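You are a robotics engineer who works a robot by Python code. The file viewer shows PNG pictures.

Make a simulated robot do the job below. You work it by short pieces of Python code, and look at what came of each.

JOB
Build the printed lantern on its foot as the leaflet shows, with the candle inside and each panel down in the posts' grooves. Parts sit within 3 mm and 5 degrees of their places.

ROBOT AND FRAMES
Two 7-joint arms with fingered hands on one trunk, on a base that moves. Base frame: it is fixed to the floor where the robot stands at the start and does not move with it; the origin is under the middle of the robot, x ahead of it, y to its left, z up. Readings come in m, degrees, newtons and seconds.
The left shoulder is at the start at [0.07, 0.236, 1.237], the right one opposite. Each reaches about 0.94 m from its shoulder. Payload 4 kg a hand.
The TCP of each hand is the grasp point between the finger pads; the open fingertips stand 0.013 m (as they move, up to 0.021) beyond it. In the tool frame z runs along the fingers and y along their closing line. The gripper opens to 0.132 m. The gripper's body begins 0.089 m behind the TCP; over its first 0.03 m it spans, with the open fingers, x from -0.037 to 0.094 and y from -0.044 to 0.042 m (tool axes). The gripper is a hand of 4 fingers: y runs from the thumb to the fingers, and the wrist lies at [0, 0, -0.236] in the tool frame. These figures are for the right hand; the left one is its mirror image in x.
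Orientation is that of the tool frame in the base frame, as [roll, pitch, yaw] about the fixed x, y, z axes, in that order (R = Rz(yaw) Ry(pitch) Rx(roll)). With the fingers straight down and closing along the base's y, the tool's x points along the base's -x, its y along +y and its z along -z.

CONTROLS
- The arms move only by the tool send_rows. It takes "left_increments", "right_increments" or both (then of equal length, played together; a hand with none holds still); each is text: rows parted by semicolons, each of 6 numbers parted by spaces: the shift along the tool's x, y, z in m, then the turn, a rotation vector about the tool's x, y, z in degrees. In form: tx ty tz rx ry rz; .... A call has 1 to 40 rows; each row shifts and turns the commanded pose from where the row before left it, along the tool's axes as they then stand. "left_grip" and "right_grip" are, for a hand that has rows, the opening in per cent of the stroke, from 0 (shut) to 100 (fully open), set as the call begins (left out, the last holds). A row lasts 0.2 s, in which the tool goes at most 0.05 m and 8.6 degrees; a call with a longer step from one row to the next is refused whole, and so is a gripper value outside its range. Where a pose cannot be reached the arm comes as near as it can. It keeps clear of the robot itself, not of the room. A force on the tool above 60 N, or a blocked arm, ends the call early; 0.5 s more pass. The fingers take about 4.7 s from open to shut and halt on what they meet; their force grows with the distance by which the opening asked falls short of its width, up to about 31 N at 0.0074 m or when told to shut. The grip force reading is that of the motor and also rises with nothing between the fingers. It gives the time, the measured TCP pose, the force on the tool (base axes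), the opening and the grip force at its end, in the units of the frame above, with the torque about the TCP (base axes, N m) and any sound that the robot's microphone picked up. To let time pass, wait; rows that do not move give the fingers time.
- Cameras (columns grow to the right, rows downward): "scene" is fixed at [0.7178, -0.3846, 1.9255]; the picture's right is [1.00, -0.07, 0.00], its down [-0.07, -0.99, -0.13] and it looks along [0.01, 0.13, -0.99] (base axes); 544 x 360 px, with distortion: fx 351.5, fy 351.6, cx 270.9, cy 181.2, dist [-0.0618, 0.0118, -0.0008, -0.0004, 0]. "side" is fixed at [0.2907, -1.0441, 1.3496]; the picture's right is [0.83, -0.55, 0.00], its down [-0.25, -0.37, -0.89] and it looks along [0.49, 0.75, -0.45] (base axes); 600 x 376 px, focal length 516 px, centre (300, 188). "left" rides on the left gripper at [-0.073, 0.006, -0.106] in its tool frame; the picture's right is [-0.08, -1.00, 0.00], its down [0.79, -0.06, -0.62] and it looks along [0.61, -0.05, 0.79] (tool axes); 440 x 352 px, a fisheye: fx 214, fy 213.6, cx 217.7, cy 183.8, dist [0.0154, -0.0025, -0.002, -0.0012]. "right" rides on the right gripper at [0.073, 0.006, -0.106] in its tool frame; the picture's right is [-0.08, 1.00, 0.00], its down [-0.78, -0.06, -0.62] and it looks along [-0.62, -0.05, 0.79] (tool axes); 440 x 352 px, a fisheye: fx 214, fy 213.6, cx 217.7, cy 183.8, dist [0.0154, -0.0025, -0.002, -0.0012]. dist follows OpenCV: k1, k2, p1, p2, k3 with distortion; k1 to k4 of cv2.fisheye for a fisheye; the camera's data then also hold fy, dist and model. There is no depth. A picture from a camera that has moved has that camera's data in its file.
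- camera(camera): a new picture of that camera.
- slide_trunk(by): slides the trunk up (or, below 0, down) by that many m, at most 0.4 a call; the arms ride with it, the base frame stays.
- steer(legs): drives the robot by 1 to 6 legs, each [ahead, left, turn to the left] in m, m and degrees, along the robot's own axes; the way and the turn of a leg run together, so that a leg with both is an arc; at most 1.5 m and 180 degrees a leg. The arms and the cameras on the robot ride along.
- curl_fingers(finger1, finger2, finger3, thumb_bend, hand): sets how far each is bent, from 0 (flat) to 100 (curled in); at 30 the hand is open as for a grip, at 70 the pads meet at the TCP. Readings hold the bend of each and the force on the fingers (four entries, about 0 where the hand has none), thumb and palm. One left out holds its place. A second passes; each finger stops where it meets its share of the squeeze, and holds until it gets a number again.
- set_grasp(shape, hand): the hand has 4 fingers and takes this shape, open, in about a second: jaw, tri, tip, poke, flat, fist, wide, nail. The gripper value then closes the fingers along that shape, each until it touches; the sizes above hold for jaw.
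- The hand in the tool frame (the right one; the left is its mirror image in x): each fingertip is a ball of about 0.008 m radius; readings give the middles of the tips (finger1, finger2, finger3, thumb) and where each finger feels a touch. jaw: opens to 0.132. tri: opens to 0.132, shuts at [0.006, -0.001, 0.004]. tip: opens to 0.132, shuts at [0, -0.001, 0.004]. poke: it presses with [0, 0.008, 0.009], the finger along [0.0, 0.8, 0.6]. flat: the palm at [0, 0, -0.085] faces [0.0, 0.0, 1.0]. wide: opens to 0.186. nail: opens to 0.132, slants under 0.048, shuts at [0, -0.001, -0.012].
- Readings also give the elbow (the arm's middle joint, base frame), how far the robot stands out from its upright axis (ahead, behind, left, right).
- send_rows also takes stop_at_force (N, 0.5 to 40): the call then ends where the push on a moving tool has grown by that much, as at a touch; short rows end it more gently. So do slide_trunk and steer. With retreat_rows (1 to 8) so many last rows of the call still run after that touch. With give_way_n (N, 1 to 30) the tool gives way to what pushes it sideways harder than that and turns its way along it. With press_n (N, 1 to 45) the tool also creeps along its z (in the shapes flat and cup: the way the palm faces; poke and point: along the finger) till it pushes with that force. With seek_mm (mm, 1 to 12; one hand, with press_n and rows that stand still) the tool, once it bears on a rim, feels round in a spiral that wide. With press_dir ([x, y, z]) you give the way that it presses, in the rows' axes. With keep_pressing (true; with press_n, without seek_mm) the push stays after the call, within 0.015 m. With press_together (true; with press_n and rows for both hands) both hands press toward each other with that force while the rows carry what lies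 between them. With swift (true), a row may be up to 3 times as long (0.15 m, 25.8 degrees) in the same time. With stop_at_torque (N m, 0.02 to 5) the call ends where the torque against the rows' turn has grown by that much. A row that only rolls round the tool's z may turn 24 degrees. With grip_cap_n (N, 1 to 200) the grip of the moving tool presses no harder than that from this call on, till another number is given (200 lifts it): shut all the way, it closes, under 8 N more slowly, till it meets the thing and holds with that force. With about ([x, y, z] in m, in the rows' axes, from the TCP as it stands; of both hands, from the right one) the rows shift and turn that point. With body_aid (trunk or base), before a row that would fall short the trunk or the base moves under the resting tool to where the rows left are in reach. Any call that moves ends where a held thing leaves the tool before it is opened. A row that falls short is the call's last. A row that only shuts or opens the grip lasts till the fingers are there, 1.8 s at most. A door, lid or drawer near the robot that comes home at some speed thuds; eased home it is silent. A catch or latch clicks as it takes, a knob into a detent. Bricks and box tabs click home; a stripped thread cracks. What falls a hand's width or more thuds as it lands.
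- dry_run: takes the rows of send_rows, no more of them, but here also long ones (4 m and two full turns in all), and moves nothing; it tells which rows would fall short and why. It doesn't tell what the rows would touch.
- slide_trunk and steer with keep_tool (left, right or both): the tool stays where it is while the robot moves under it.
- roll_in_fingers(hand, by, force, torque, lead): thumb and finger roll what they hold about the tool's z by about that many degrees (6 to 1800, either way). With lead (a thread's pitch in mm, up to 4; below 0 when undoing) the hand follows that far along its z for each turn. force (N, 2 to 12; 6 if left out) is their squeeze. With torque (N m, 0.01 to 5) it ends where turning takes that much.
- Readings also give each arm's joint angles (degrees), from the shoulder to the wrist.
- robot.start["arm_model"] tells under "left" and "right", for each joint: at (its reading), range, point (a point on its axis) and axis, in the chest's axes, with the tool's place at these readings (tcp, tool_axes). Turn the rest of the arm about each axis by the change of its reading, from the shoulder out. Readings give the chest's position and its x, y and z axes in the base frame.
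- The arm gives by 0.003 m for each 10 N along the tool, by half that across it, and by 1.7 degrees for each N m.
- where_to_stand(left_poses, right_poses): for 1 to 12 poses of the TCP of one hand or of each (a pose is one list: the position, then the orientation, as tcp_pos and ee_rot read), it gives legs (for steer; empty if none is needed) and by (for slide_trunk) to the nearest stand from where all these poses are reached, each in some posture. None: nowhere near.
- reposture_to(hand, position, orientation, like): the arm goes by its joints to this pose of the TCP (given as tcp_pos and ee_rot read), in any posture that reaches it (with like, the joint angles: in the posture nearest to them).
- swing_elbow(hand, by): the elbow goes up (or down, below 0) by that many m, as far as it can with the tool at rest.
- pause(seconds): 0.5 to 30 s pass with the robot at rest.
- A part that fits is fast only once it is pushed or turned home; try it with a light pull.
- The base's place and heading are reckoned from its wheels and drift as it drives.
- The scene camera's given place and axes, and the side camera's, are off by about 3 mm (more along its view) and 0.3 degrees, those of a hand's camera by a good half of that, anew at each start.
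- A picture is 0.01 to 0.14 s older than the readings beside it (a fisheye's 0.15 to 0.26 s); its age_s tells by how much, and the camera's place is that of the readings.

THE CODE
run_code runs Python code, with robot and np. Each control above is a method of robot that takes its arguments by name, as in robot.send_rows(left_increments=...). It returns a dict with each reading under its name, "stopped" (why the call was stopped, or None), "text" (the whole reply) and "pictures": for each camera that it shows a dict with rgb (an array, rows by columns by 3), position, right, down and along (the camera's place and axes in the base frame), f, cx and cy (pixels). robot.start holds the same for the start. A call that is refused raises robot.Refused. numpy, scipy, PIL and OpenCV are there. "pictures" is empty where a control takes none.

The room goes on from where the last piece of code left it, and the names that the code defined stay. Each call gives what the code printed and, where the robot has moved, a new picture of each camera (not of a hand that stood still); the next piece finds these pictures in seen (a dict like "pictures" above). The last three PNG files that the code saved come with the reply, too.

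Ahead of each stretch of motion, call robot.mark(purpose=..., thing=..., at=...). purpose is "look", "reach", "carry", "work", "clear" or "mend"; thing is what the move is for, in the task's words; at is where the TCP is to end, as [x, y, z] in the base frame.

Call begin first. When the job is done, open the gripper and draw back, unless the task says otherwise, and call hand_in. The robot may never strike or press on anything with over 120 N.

Request:
begin()

```text
The code runs in /workdir/runs/start0.
t: 0.0
left_tcp_pos: [0.4057, 0.0695, 1.101]
left_ee_rot: [179.9, -0.1, 179.9]
left_ft_force: [0.2, 0.2, 0.6]
left_wrist_torque: [0.02, 0.0, -0.05]
left_width: 0.1319
left_grasp_force: 0.0
left_shape: jaw
left_bend: [30.0, 30.0, 30.0, 30.0]
left_finger forces: [0.0, 0.1, 0.0, 0.1, 0.0, 0.0]
left_fingertips: [[-0.0229, 0.0743, 0.0053], [0.0, 0.0737, 0.0044], [0.0227, 0.0733, 0.0051], [0.0003, -0.076, 0.0041]]
left_joint angles: [135.1, 23.7, -107.4, 121.4, -69.3, 35.7, -81.9]
left_elbow: [0.308, 0.347, 1.4648]
right_tcp_pos: [0.4879, -0.2755, 1.1333]
right_ee_rot: [-180.0, -0.1, -179.9]
right_ft_force: [0.2, -0.2, 0.4]
right_wrist_torque: [0.03, 0.05, 0.03]
right_width: 0.132
right_grasp_force: 0.1
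right_shape: jaw
right_bend: [30.0, 30.0, 30.0, 30.0]
right_finger forces: [0.0, 0.1, 0.0, 0.1, 0.0, 0.0]
right_fingertips: [[0.0234, 0.0736, 0.0052], [0.0005, 0.074, 0.0048], [-0.0224, 0.0745, 0.0053], [-0.0005, -0.0746, 0.0043]]
right_joint angles: [-26.3, 144.9, 36.8, 109.9, -66.6, 42.3, 59.6]
right_elbow: [0.2259, -0.4222, 1.4903]
trunk travel left (down, up): [-0.716, 0.224]
robot x, y, heading: [-0.002, 0.0013, 0.1]
stands out: [0.542, 0.288, 0.416, 0.504]
chest position: [0.0045, -0.0001, 1.2361]
chest axes: [[1.0, 0.0, -0.0031], [0.0, 1.0, 0.0006], [0.0031, -0.0006, 1.0]]
at 0 s; pictures: scene, right, left, side
```

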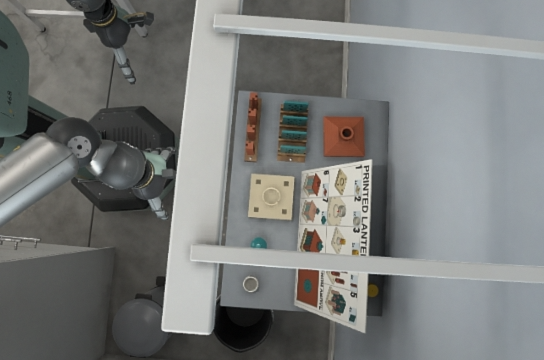

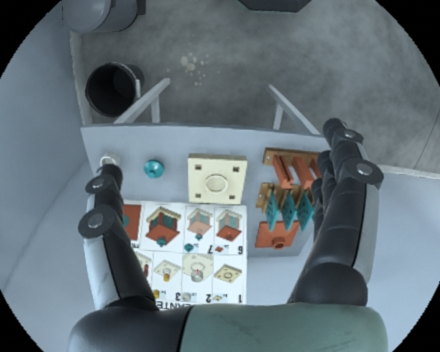

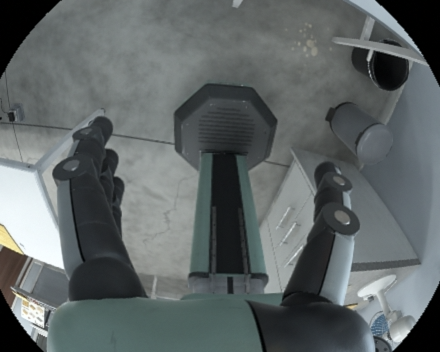

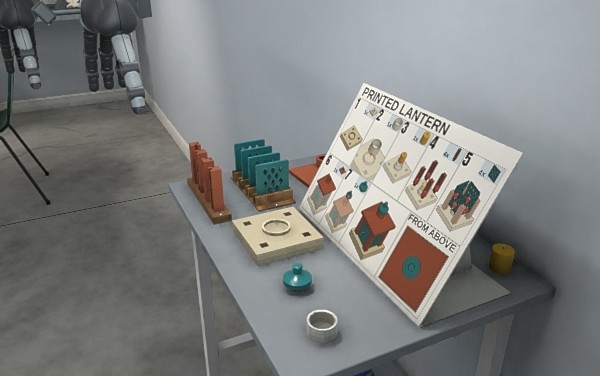

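```python
from PIL import Image
import cv2, json
P=robot.start['pictures']
for k,v in P.items():
    print(k,{a:(b if a!='rgb' else b.shape) for a,b in v.items()})
def up(img,box,s,name):
    im=Image.fromarray(img).crop(box); im=im.resize((int(im.width*s),int(im.height*s)),Image.LANCZOS); im.save(name)
up(P['side']['rgb'],(290,70,540,340),5,'a.png')
up(P['scene']['rgb'],(210,80,400,340),5,'b.png')
up(P['side']['rgb'],(160,120,360,360),5,'c.png')
print([k for k in robot.start.keys()])
print(robot.start['arm_model'])
```

```text
scene {'position': array([ 0.7178, -0.3846,  1.9255]), 'right': array([ 0.9977, -0.0677,  0.    ]), 'down': array([-0.0672, -0.9898, -0.1253]), 'along': array([ 0.0085,  0.1251, -0.9921]), 'f': 351.5, 'cx': 270.9, 'cy': 181.2, 'fy': 351.6, 'dist': array([-0.0618,  0.0118, -0.0008, -0.0004,  0.    ]), 'model': 'radial', 'age_s': 0.012, 'rgb': (360, 544, 3)}
right {'position': array([ 0.4137, -0.2695,  1.24  ]), 'right': array([7.77e-02, 9.97e-01, 8.00e-04]), 'down': array([ 0.7857, -0.0617,  0.6155]), 'along': array([ 0.6137, -0.0471, -0.7881]), 'f': 214.0, 'cx': 217.7, 'cy': 183.8, 'fy': 213.6, 'dist': array([ 0.0154, -0.0025, -0.002 , -0.0012]), 'model': 'fisheye', 'age_s': 0.188, 'rgb': (352, 440, 3)}
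left {'position': array([0.4801, 0.0752, 1.2075]), 'right': array([ 7.910e-02, -9.969e-01, -9.000e-04]), 'down': array([-0.7836, -0.0627,  0.6181]), 'along': array([-0.6162, -0.0482, -0.7861]), 'f': 214.0, 'cx': 217.7, 'cy': 183.8, 'fy': 213.6, 'dist': array([ 0.0154, -0.0025, -0.002 , -0.0012]), 'model': 'fisheye', 'age_s': 0.247, 'rgb': (352, 440, 3)}
side {'position': array([ 0.2907, -1.0441,  1.3496]), 'right': array([ 0.8333, -0.5529,  0.    ]), 'down': array([-0.2471, -0.3725, -0.8945]), 'along': array([ 0.4945,  0.7454, -0.447 ]), 'f': 516.5, 'cx': 300.0, 'cy': 188.0, 'age_s': 0.03, 'rgb': (376, 600, 3)}
['stopped', 'text', 't', 'left_tcp_pos', 'left_ee_rot', 'left_ft_force', 'left_wrist_torque', 'left_width', 'left_grasp_force', 'left_shape', 'left_bend', 'left_finger forces', 'left_fingertips', 'left_joint angles', 'left_elbow', 'right_tcp_pos', 'right_ee_rot', 'right_ft_force', 'right_wrist_torque', 'right_width', 'right_grasp_force', 'right_shape', 'right_bend', 'right_finger forces', 'right_fingertips', 'right_joint angles', 'right_elbow', 'trunk travel left (down, up)', 'robot x, y, heading', 'stands out', 'chest position', 'chest axes', 'pictures', 'arm_model']
{'left': {'at': [135.11, 23.67, -107.36, 121.44, -69.34, 35.72, -81.95], 'range': [[-66.0, 170.0], [-23.0, 147.0], [-147.0, 147.0], [2.0, 144.0], [-84.0, 84.0], [-115.0, 115.0], [-172.0, 172.0]], 'point': [[0.0662, 0.163, 0.0004], [0.0662, 0.2363, 0.0003], [0.1333, 0.2781, 0.0681], [0.3051, 0.3484, 0.2283], [0.3512, 0.0772, 0.1667], [0.3969, 0.0708, 0.1032], [0.3972, 0.0708, 0.0482]], 'axis': [[0.0, -1.0, 0.0006], [-0.7107, 0.0004, 0.7035], [-0.6443, -0.4019, -0.6506], [0.594, 0.2728, -0.7568], [-0.801, 0.1131, -0.5879], [0.1395, 0.9902, 0.0003], [-0.005, 0.0004, 1.0]], 'slides': [False, False, False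, False, False, False, False], 'tcp': [0.3981, 0.0707, -0.1331], 'tool_axes': [[-1.0, -0.0005, -0.005], [-0.0005, 1.0, -0.0004], [0.005, -0.0004, -1.0]]}, 'right': {'at': [-26.3, 144.87, 36.76, 109.89, -66.56, 42.26, 59.63], 'range': [[-66.0, 170.0], [-23.0, 147.0], [-147.0, 147.0], [2.0, 144.0], [-84.0, 84.0], [-115.0, 115.0], [-172.0, 172.0]], 'point': [[0.0662, -0.1615, 0.0006], [0.0662, -0.2348, 0.0006], [0.1037, -0.2947, 0.0772], [0.2186, -0.4191, 0.2545], [0.4337, -0.2471, 0.1941], [0.4795, -0.2739, 0.1363], [0.4798, -0.2739, 0.0813]], 'axis': [[0.0, -1.0, 0.0006], [-0.8979, 0.0003, 0.4402], [0.3601, -0.575, 0.7347], [-0.3344, 0.6556, 0.677], [0.6349, -0.3742, 0.676], [0.5061, 0.8625, 0.0022], [0.0051, -0.0005, -1.0]], 'slides': [False, False, False, False, False, False, False], 'tcp': [0.4807, -0.274, -0.1001], 'tool_axes': [[-1.0, 0.0005, -0.0051], [0.0005, 1.0, -0.0005], [0.0051, -0.0005, -1.0]]}}
at 0 s; pictures: a.png, b.png, c.png
```

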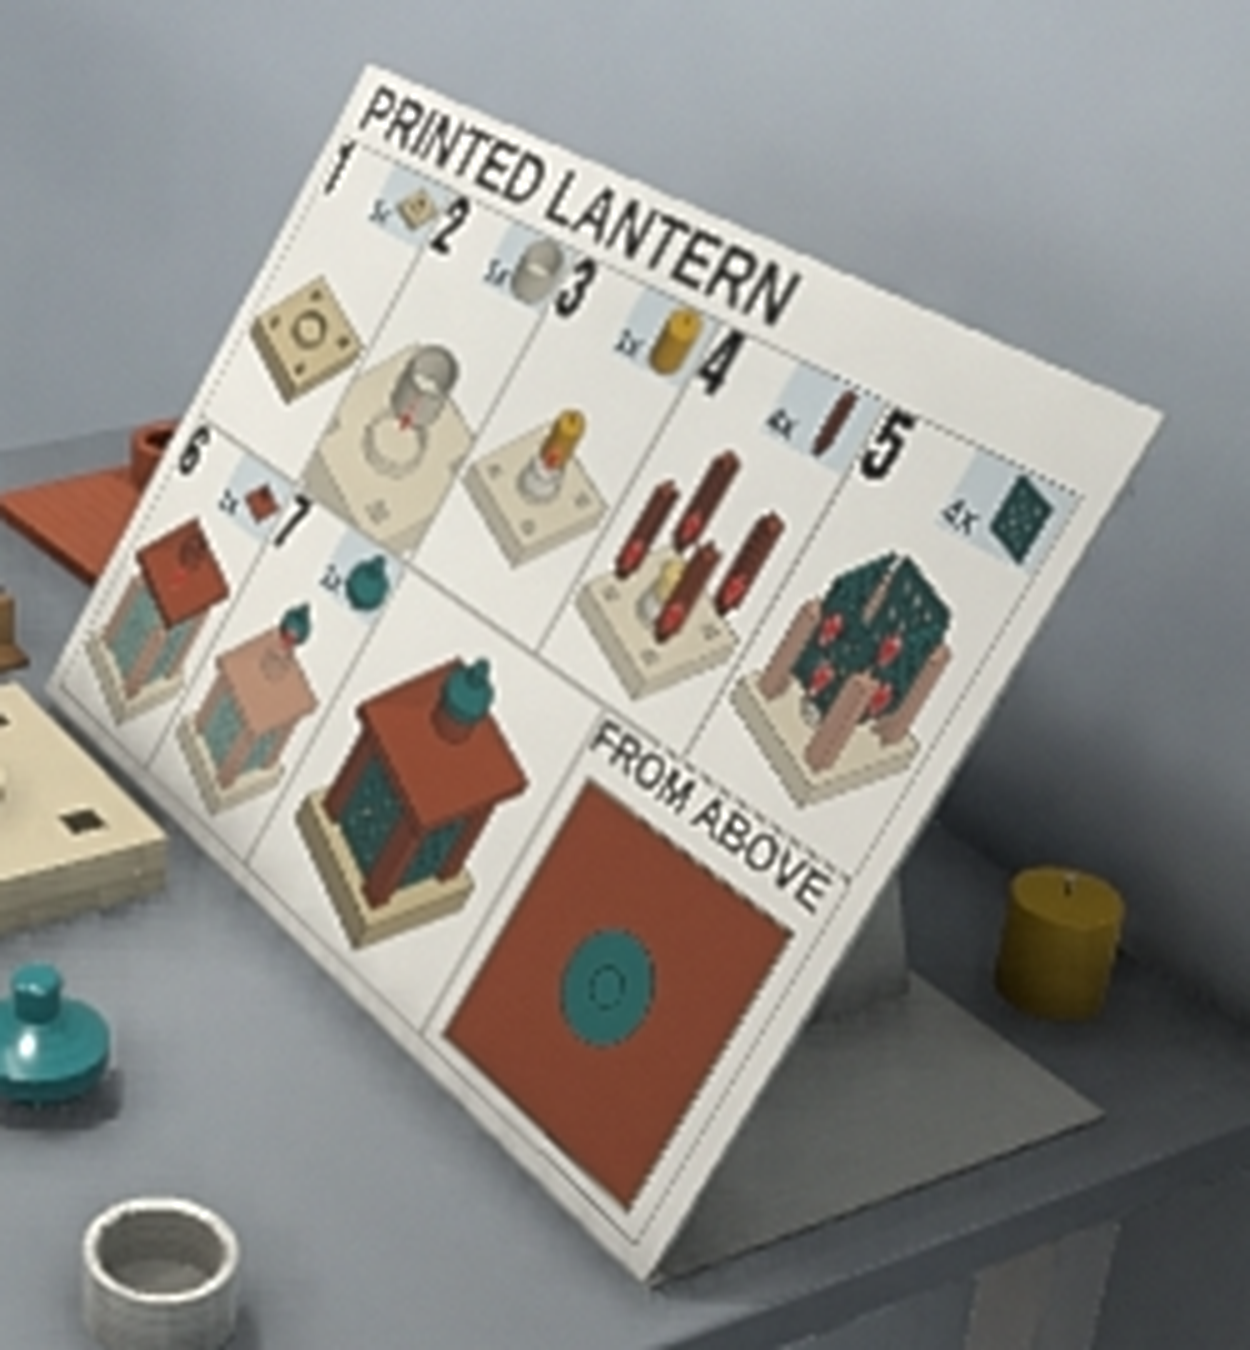

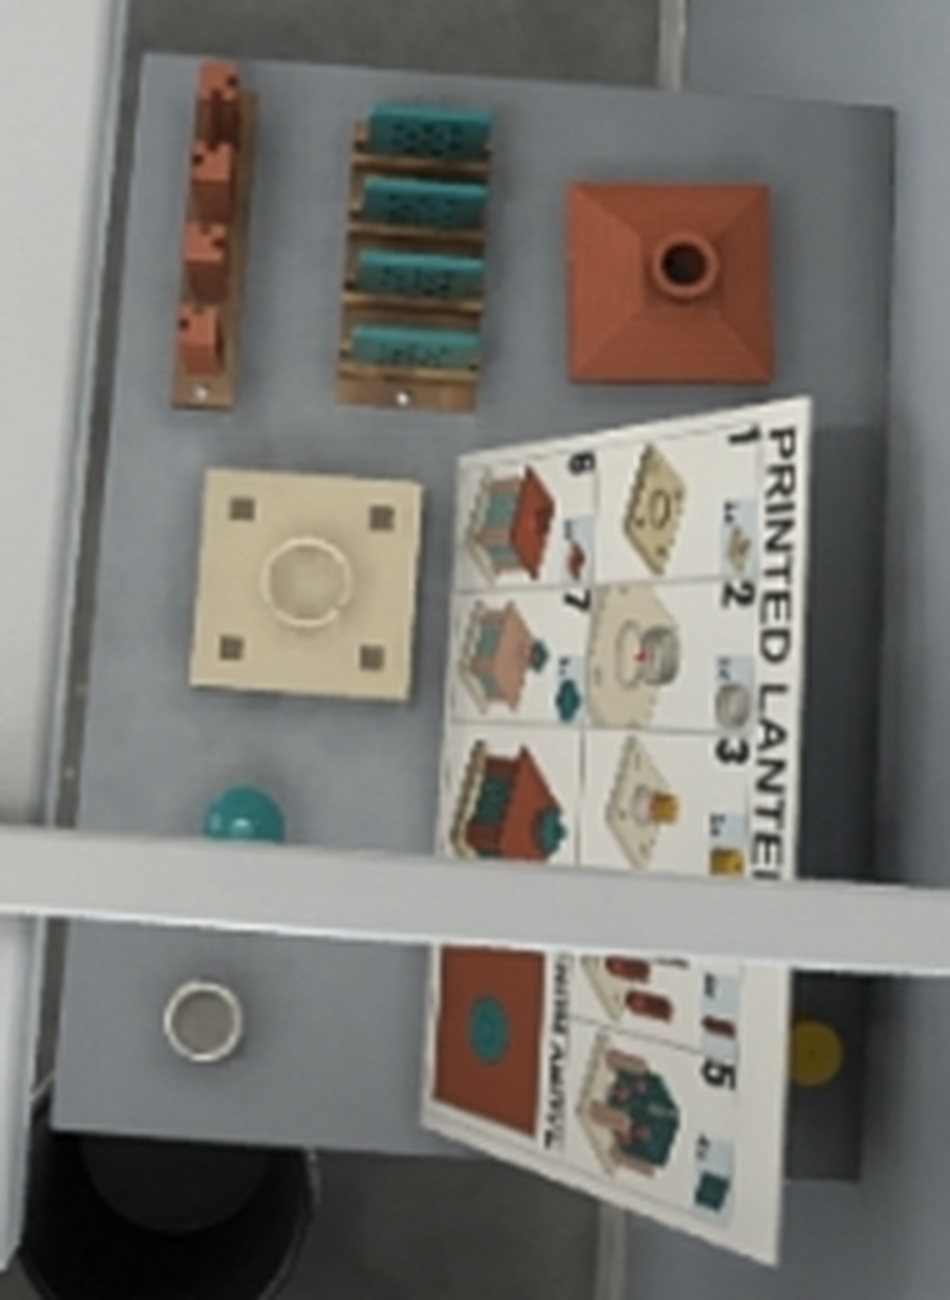

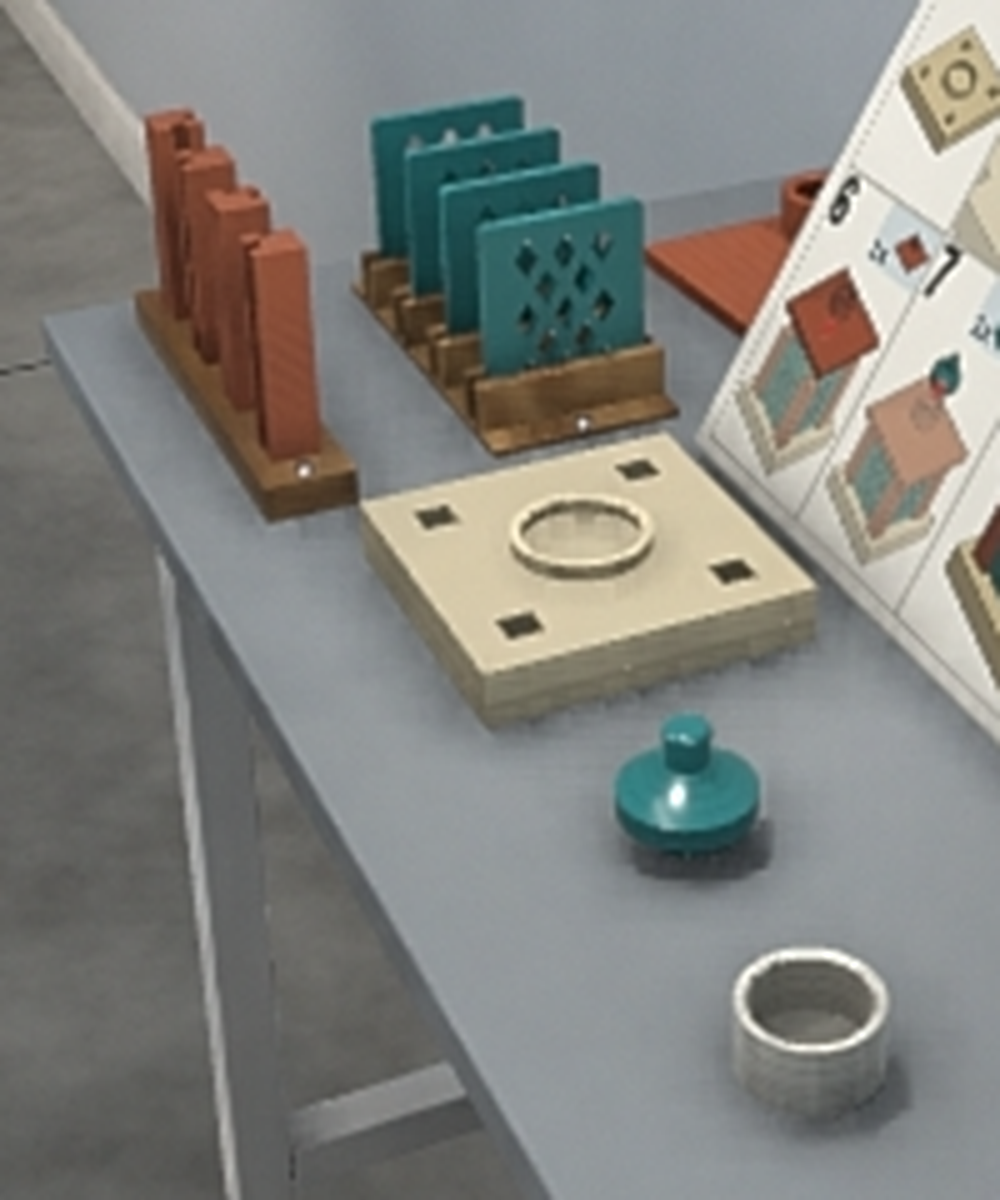

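```python
from scipy.spatial.transform import Rotation as Rot
from scipy.optimize import least_squares
def camR(c):
    R=np.array([c['right'],c['down'],c['along']],float)
    u,s,vt=np.linalg.svd(R); return u@vt
def proj(c,X):
    X=np.atleast_2d(np.asarray(X,float)); p=(X-c['position'])@camR(c).T
    fx=c['f']; fy=c.get('fy',fx); m=c.get('model')
    if m=='fisheye':
        r=np.hypot(p[:,0],p[:,1]); th=np.arctan2(r,p[:,2]); k=c['dist']
        td=th*(1+k[0]*th**2+k[1]*th**4+k[2]*th**6+k[3]*th**8)
        s=td/np.maximum(r,1e-12); x=p[:,0]*s;y=p[:,1]*s
    else:
        x=p[:,0]/p[:,2];y=p[:,1]/p[:,2]
        if m=='radial':
            k1,k2,p1,p2,k3=c['dist']; r2=x*x+y*y; d=1+k1*r2+k2*r2**2+k3*r2**3
            x,y=x*d+2*p1*x*y+p2*(r2+2*x*x), y*d+p1*(r2+2*y*y)+2*p2*x*y
    return np.stack([c['cx']+fx*x,c['cy']+fy*y],1)
def ray(c,uv):
    uv=np.atleast_2d(np.asarray(uv,float)); fx=c['f']; fy=c.get('fy',fx); m=c.get('model')
    x=(uv[:,0]-c['cx'])/fx;y=(uv[:,1]-c['cy'])/fy
    if m=='fisheye':
        td=np.hypot(x,y); th=td.copy(); k=c['dist']
        for i in range(20): th=td/(1+k[0]*th**2+k[1]*th**4+k[2]*th**6+k[3]*th**8)
        s=np.sin(th)/np.maximum(td,1e-12); d=np.stack([x*s,y*s,np.cos(th)],1)
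    else:
        if m=='radial':
            k1,k2,p1,p2,k3=c['dist']; x0,y0=x.copy(),y.copy()
            for i in range(20):
                r2=x*x+y*y; dd=1+k1*r2+k2*r2**2+k3*r2**3
                x,y=(x0-2*p1*x*y-p2*(r2+2*x*x))/dd,(y0-p1*(r2+2*y*y)-2*p2*x*y)/dd
        d=np.stack([x,y,np.ones_like(x)],1); d/=np.linalg.norm(d,axis=1)[:,None]
    return d@camR(c)
def onz(c,uv,z):
    d=ray(c,uv); t=(z-c['position'][2])/d[:,2]; return c['position']+d*t[:,None]
def tri(obs):
    A=np.zeros((3,3));b=np.zeros(3)
    for c,uv in obs:
        d=ray(c,uv)[0]; M=np.eye(3)-np.outer(d,d); A+=M;b+=M@c['position']
    X=np.linalg.solve(A,b)
    r=least_squares(lambda X:np.concatenate([proj(c,X)[0]-np.array(uv) for c,uv in obs]),X)
    return r.x, np.round(r.fun,1)
from PIL import ImageDraw
def zoom(c,box,s,name=None,pts=None,lines=None,grid=True,gain=1.0,img=None):
    a=c['rgb'] if img is None else img
    x0,y0,x1,y1=[int(v) for v in box]
    a=np.clip(np.asarray(a,float)*gain,0,255).astype(np.uint8)
    im=Image.fromarray(a).crop((x0,y0,x1,y1)); im=im.resize((int(im.width*s),int(im.height*s)),Image.BICUBIC)
    d=ImageDraw.Draw(im)
    f=lambda p:((p[0]-x0+0.5)*s,(p[1]-y0+0.5)*s)
    if grid:
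        st=10 if s>=5 else 20
        for x in range((x0//st+1)*st,x1,st):
            X=f((x,0))[0]; d.line([(X,0),(X,8)],fill=(255,255,0)); d.text((X+2,8),str(x),fill=(255,255,0))
        for y in range((y0//st+1)*st,y1,st):
            Y=f((0,y))[1]; d.line([(0,Y),(8,Y)],fill=(255,255,0)); d.text((10,Y-5),str(y),fill=(255,255,0))
    if lines is not None:
        for L in lines:
            q=[f(p) for p in proj(c,L)]; d.line(q,fill=(0,255,0),width=1)
    if pts is not None:
        for p in proj(c,pts):
            X,Y=f(p); d.ellipse([X-2,Y-2,X+2,Y+2],outline=(255,0,255))
    if name: im.save(name)
    return im
def avg(name,n=8):
    cs=[robot.camera(camera=name)['pictures'][name] for i in range(n)]
    c=dict(cs[-1]); st=np.array([x['rgb'] for x in cs],float); c['rgb']=st.mean(0); c['sd']=st.std(0).mean(); return c
S0={k:avg(k,6) for k in ['scene','side','right']}
print({k:v['sd'] for k,v in S0.items()})
r=robot.camera(camera='scene'); print(r['text'])
zoom(S0['right'],(70,110,340,310),5,'a.png')
```

```text
{'scene': np.float64(0.6639500717987308), 'side': np.float64(0.6938360683986247), 'right': np.float64(7.0915515578465245)}
taken
at 0 s; pictures: a.png
```

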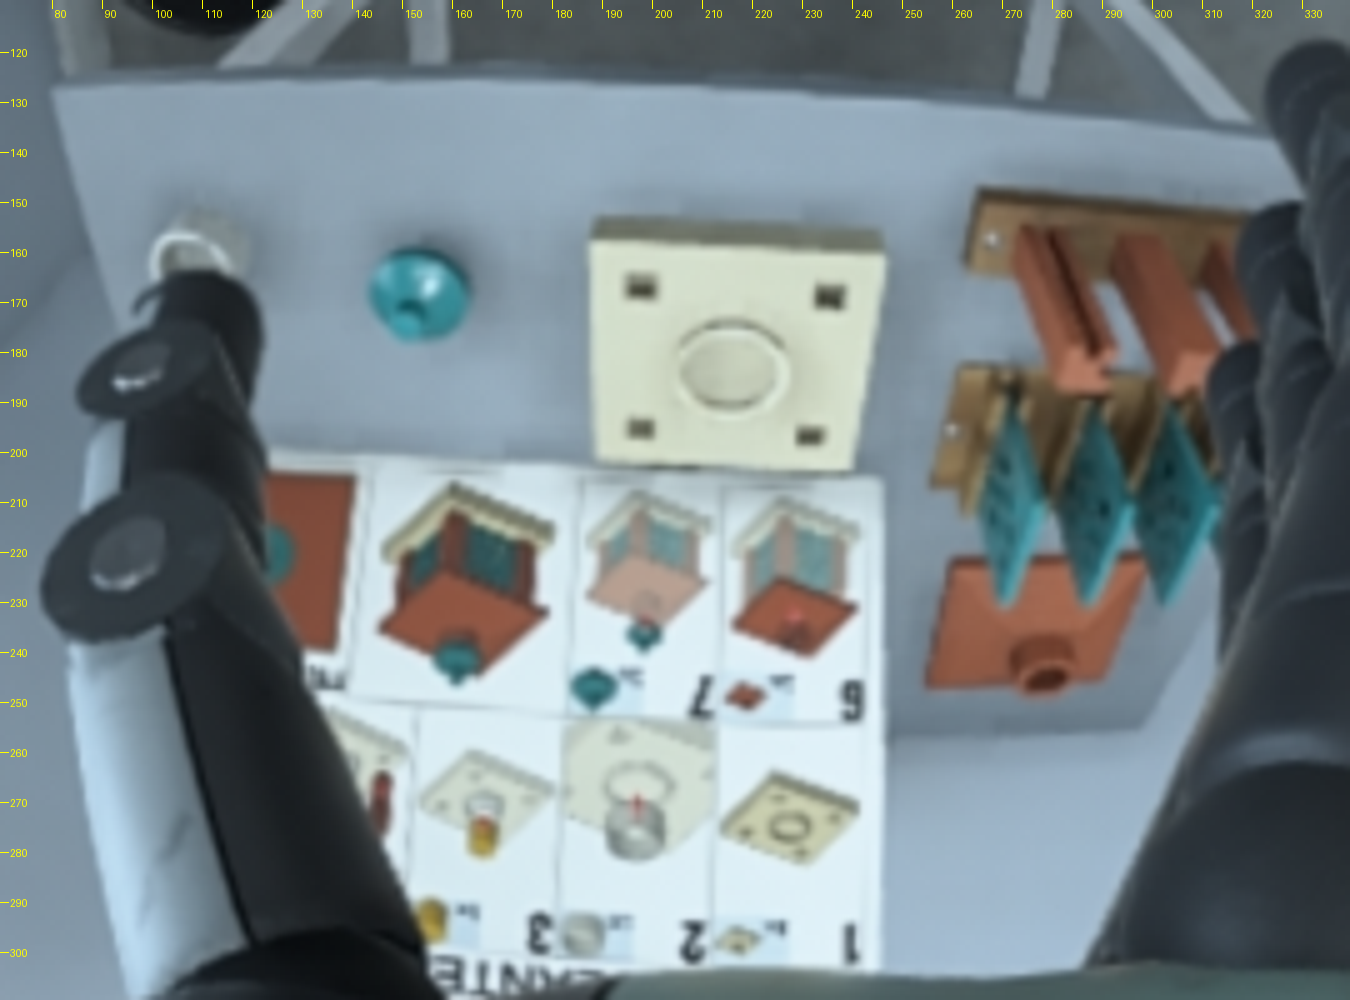

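```python
zoom(S0['scene'],(235,85,375,230),9,'a.png',gain=1.2)
zoom(S0['side'],(180,130,335,275),9,'b.png',gain=1.2)
zoom(S0['right'],(180,135,320,260),10,'c.png')
```

```text
at 0 s; pictures: a.png, b.png, c.png
```

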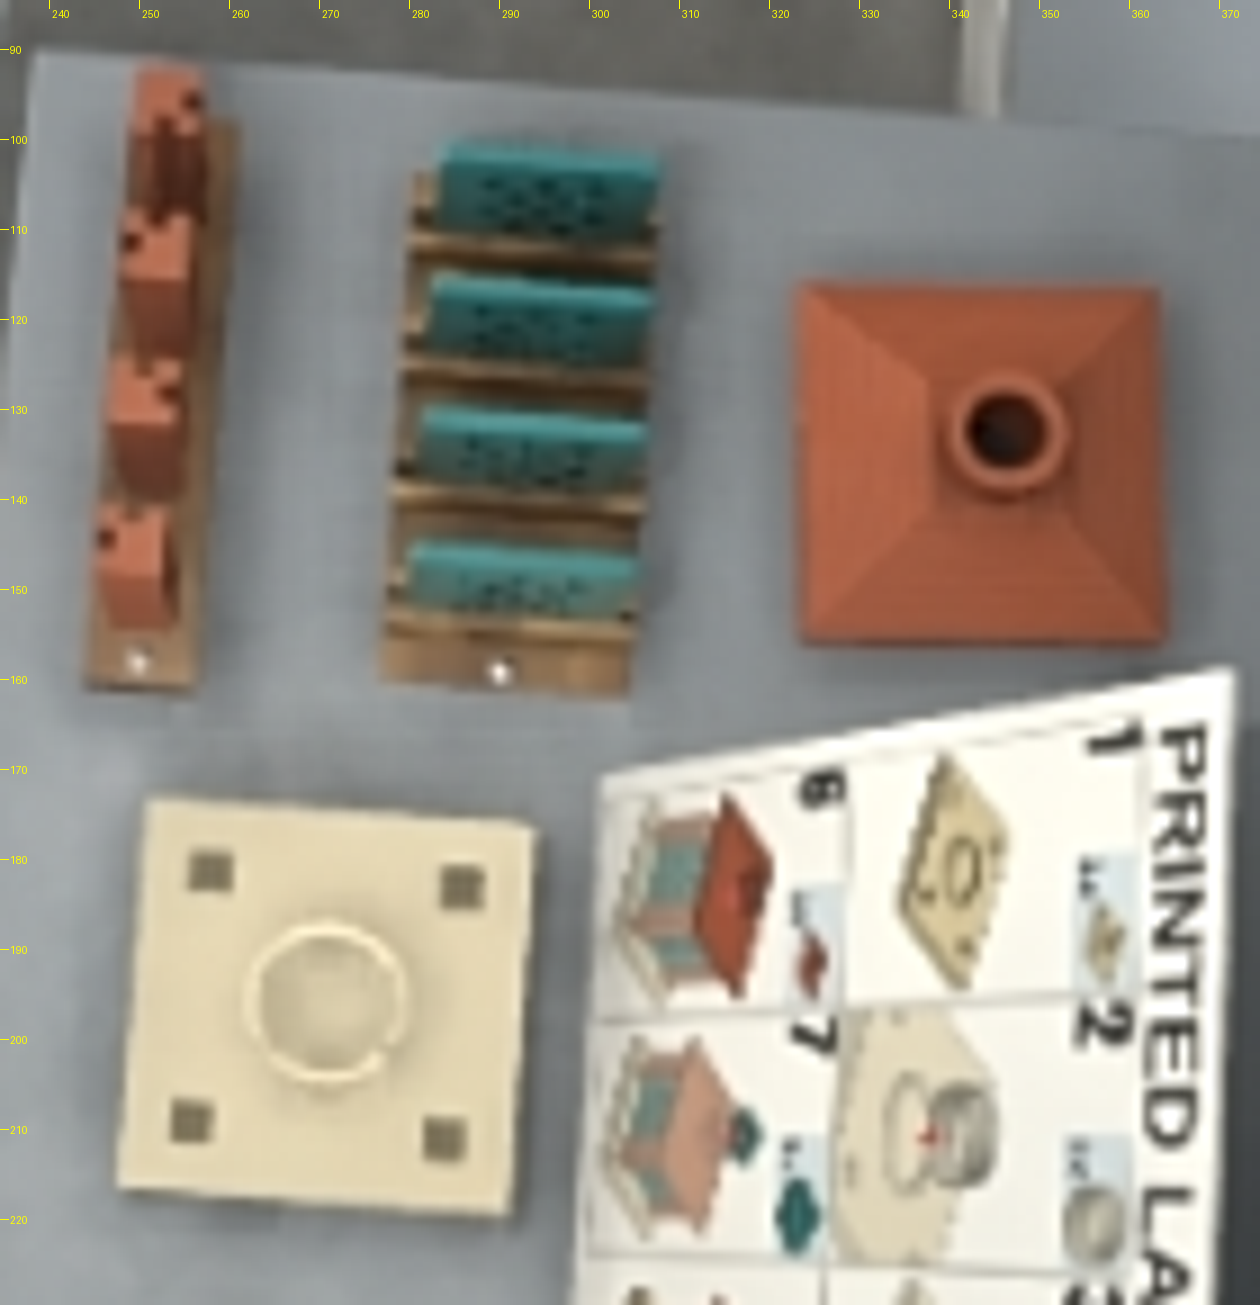

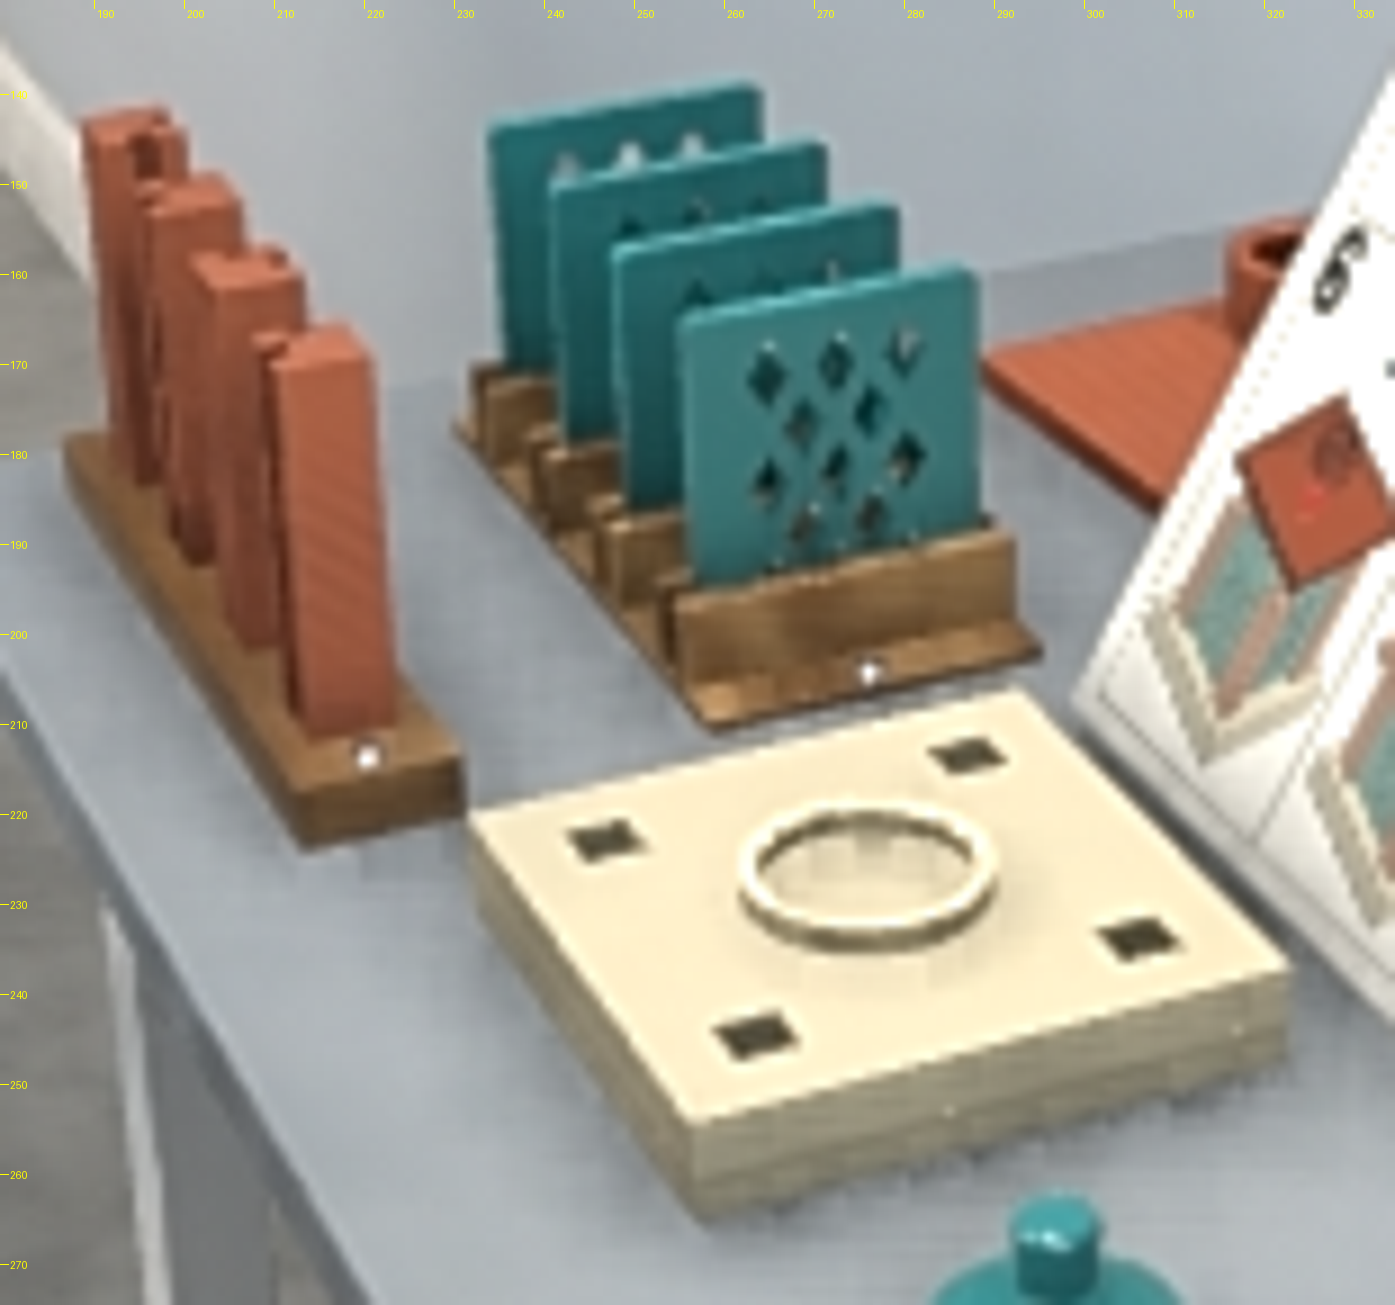

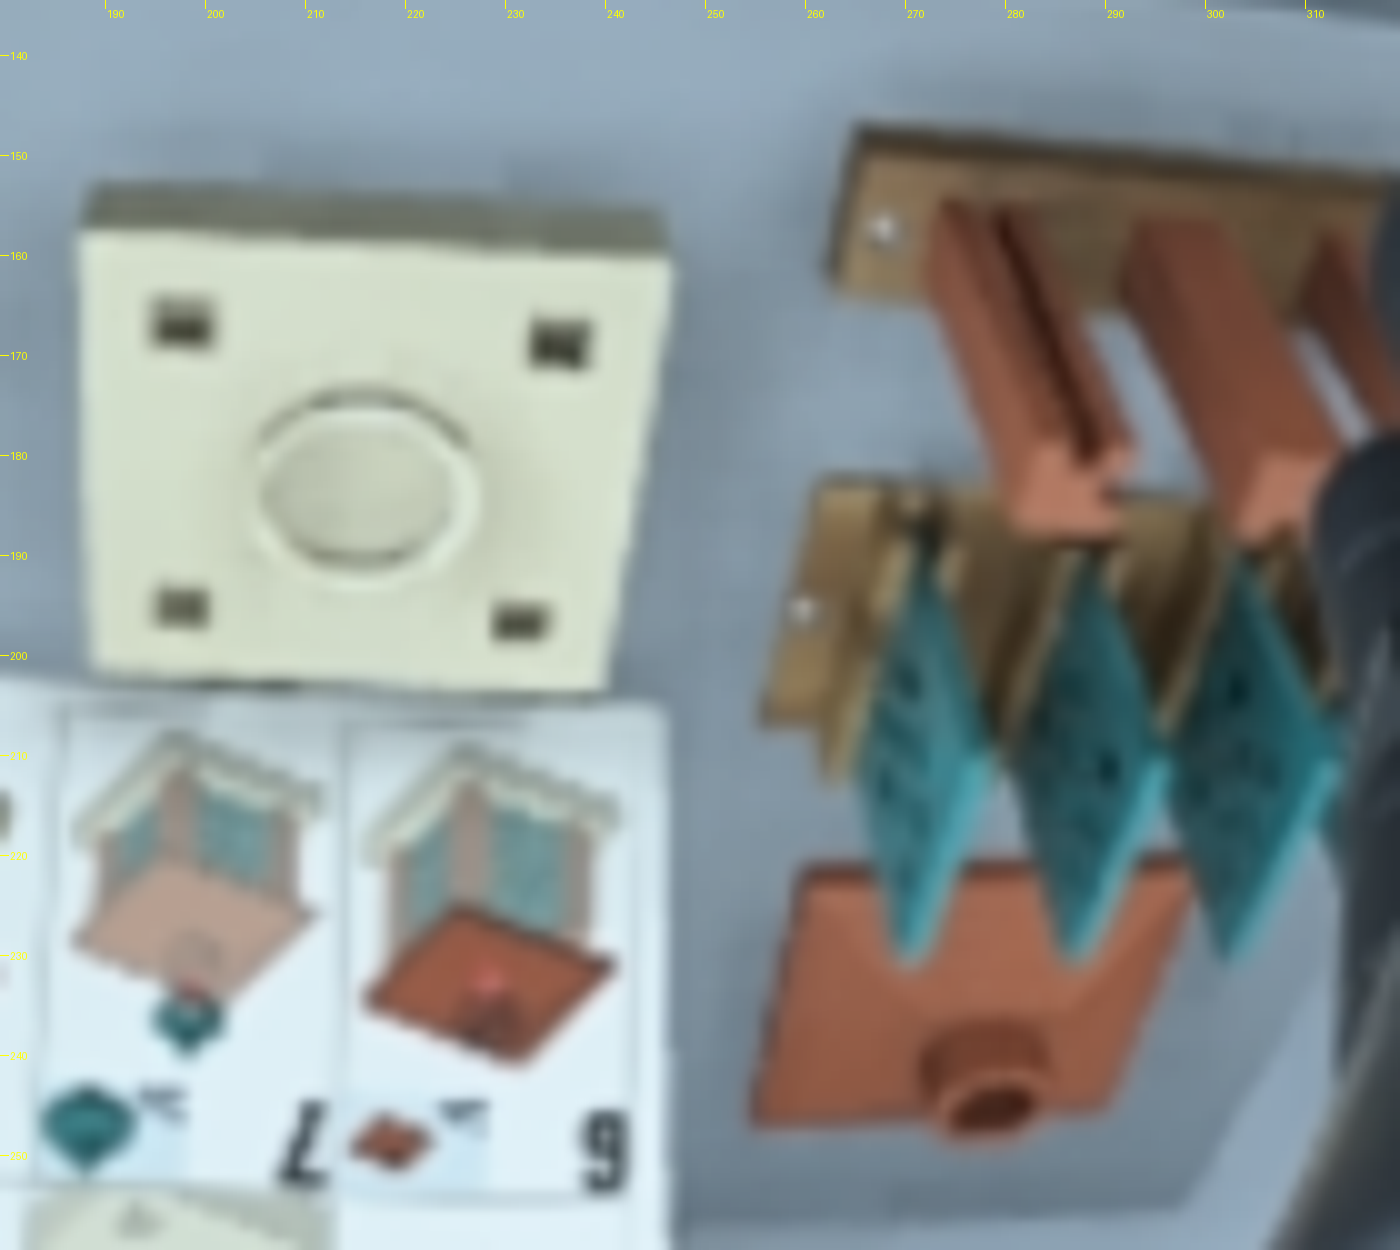

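```python
def Z(x0,y0,s): return lambda X,Y:(X/s+x0-0.5,Y/s+y0-0.5)
a=Z(235,85,9);b=Z(180,130,9);c=Z(180,135,10)
sc,sd,rc=S0['scene'],S0['side'],S0['right']
OBS={
'h_nl':[(sc,a(211,871)),(sd,b(604,840)),(rc,c(560,343))],
'h_fl':[(sc,a(462,888)),(sd,b(966,755)),(rc,c(521,622))],
'h_nr':[(sc,a(191,1122)),(sd,b(756,1035)),(rc,c(183,324))],
'h_fr':[(sc,a(444,1140)),(sd,b(1139,938)),(rc,c(182,607))],
'c_nl':[(sc,a(147,798)),(sd,b(468,817)),(rc,c(674,258))],
'c_fl':[(sc,a(538,824)),(sd,b(1018,690)),(rc,c(607,691))],
'c_nr':[(sc,a(117,1187)),(sd,b(695,1124)),(rc,c(78,232))],
'c_fr':[(sc,a(511,1216)),(sd,b(1292,966)),(rc,c(92,673))],
'scr1':[(sc,a(139,661)),(sd,b(367,756)),(rc,c(882,229))],
'scr2':[(sc,a(499,671)),(sd,b(869,671)),(rc,c(803,608))],
'p1n':[(sc,a(410,548)),(sd,b(680,318)),(rc,c(985,760))],
'p1f':[(sc,a(637,562)),(sd,b(975,267)),(rc,c(910,965))],
'chim':[(sc,a(1006,429)),(rc,c(990,1108))],
'roof_nl':[(sc,a(800,284)),(sd,b(980,358))],
'roof_nr':[(sc,a(802,640)),(rc,c(805,882))],
'roof_fr':[(sc,a(1168,641)),(rc,c(758,1128))],
'post1':[(sc,a(131,541)),(sd,b(314,346)),(rc,c(1068,485))],
'leaf_bl':[(sc,a(603,776)),(sd,b(1073,697)),(rc,c(666,706))],
}
PT={}
for k,o in OBS.items():
    X,r=tri(o); PT[k]=X; print(k,X.round(4),r)
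zoom(S0['scene'],(210,215,400,340),7,'a.png',gain=1.3)
zoom(S0['side'],(260,250,360,355),12,'b.png',gain=1.2)
zoom(S0['side'],(340,70,570,340),5,'c.png',gain=1.2)
```

```text
h_nl [ 0.6903 -0.2485  0.8315] [ 1.2  1.3 -0.6 -0.3  0.5 -0.4]
h_fl [ 0.7765 -0.2604  0.8312] [ 1.1  1.3 -0.8 -0.1  0.6 -0. ]
h_nr [ 0.6786 -0.3349  0.8311] [ 1.5  1.2 -0.8 -0.2  0.3 -0.3]
h_fr [ 0.765  -0.3468  0.8307] [ 1.4  1.1 -1.  -0.1  0.3 -0.1]
c_nl [ 0.67   -0.2218  0.8307] [ 1.4  1.4 -0.8 -0.2  0.6 -0.2]
c_fl [ 0.8045 -0.2387  0.8296] [ 1.   1.1 -0.7  0.   0.5  0. ]
c_nr [ 0.6525 -0.3555  0.8305] [ 1.8  1.2 -1.  -0.2  0.2 -0.3]
c_fr [ 0.7858 -0.3739  0.8307] [ 1.3  1.  -0.8 -0.1  0.2 -0.1]
scr1 [ 0.6693 -0.1719  0.8233] [ 1.3  1.6 -0.5 -0.3  0.8 -0.4]
scr2 [ 0.7968 -0.1825  0.8113] [ 1.2  1.7 -0.9  0.1  1.   0.3]
p1n [ 0.7638 -0.1559  0.904 ] [ 1.1  1.6 -0.7 -0.   1.   0. ]
p1f [ 0.839  -0.1658  0.9025] [ 1.3  1.8 -1.   0.1  1.   0.1]
chim [ 0.9734 -0.116   0.8568] [0.3 1.4 1.4 0. ]
roof_nl [ 0.9169 -0.0433  0.8124] [ 1.1  0.6 -0.9 -0. ]
roof_nr [ 0.902  -0.1768  0.8168] [0.1 1.  0.9 0. ]
roof_fr [ 1.0338 -0.1845  0.8148] [0.1 0.7 0.7 0. ]
post1 [ 0.673  -0.1516  0.918 ] [ 1.2  2.  -0.6 -0.1  1.1 -0.1]
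leaf_bl [ 0.8309 -0.2208  0.811 ] [ 1.1  1.1 -1.   0.2  0.5  0.4]
at 0 s; pictures: a.png, b.png, c.png
```

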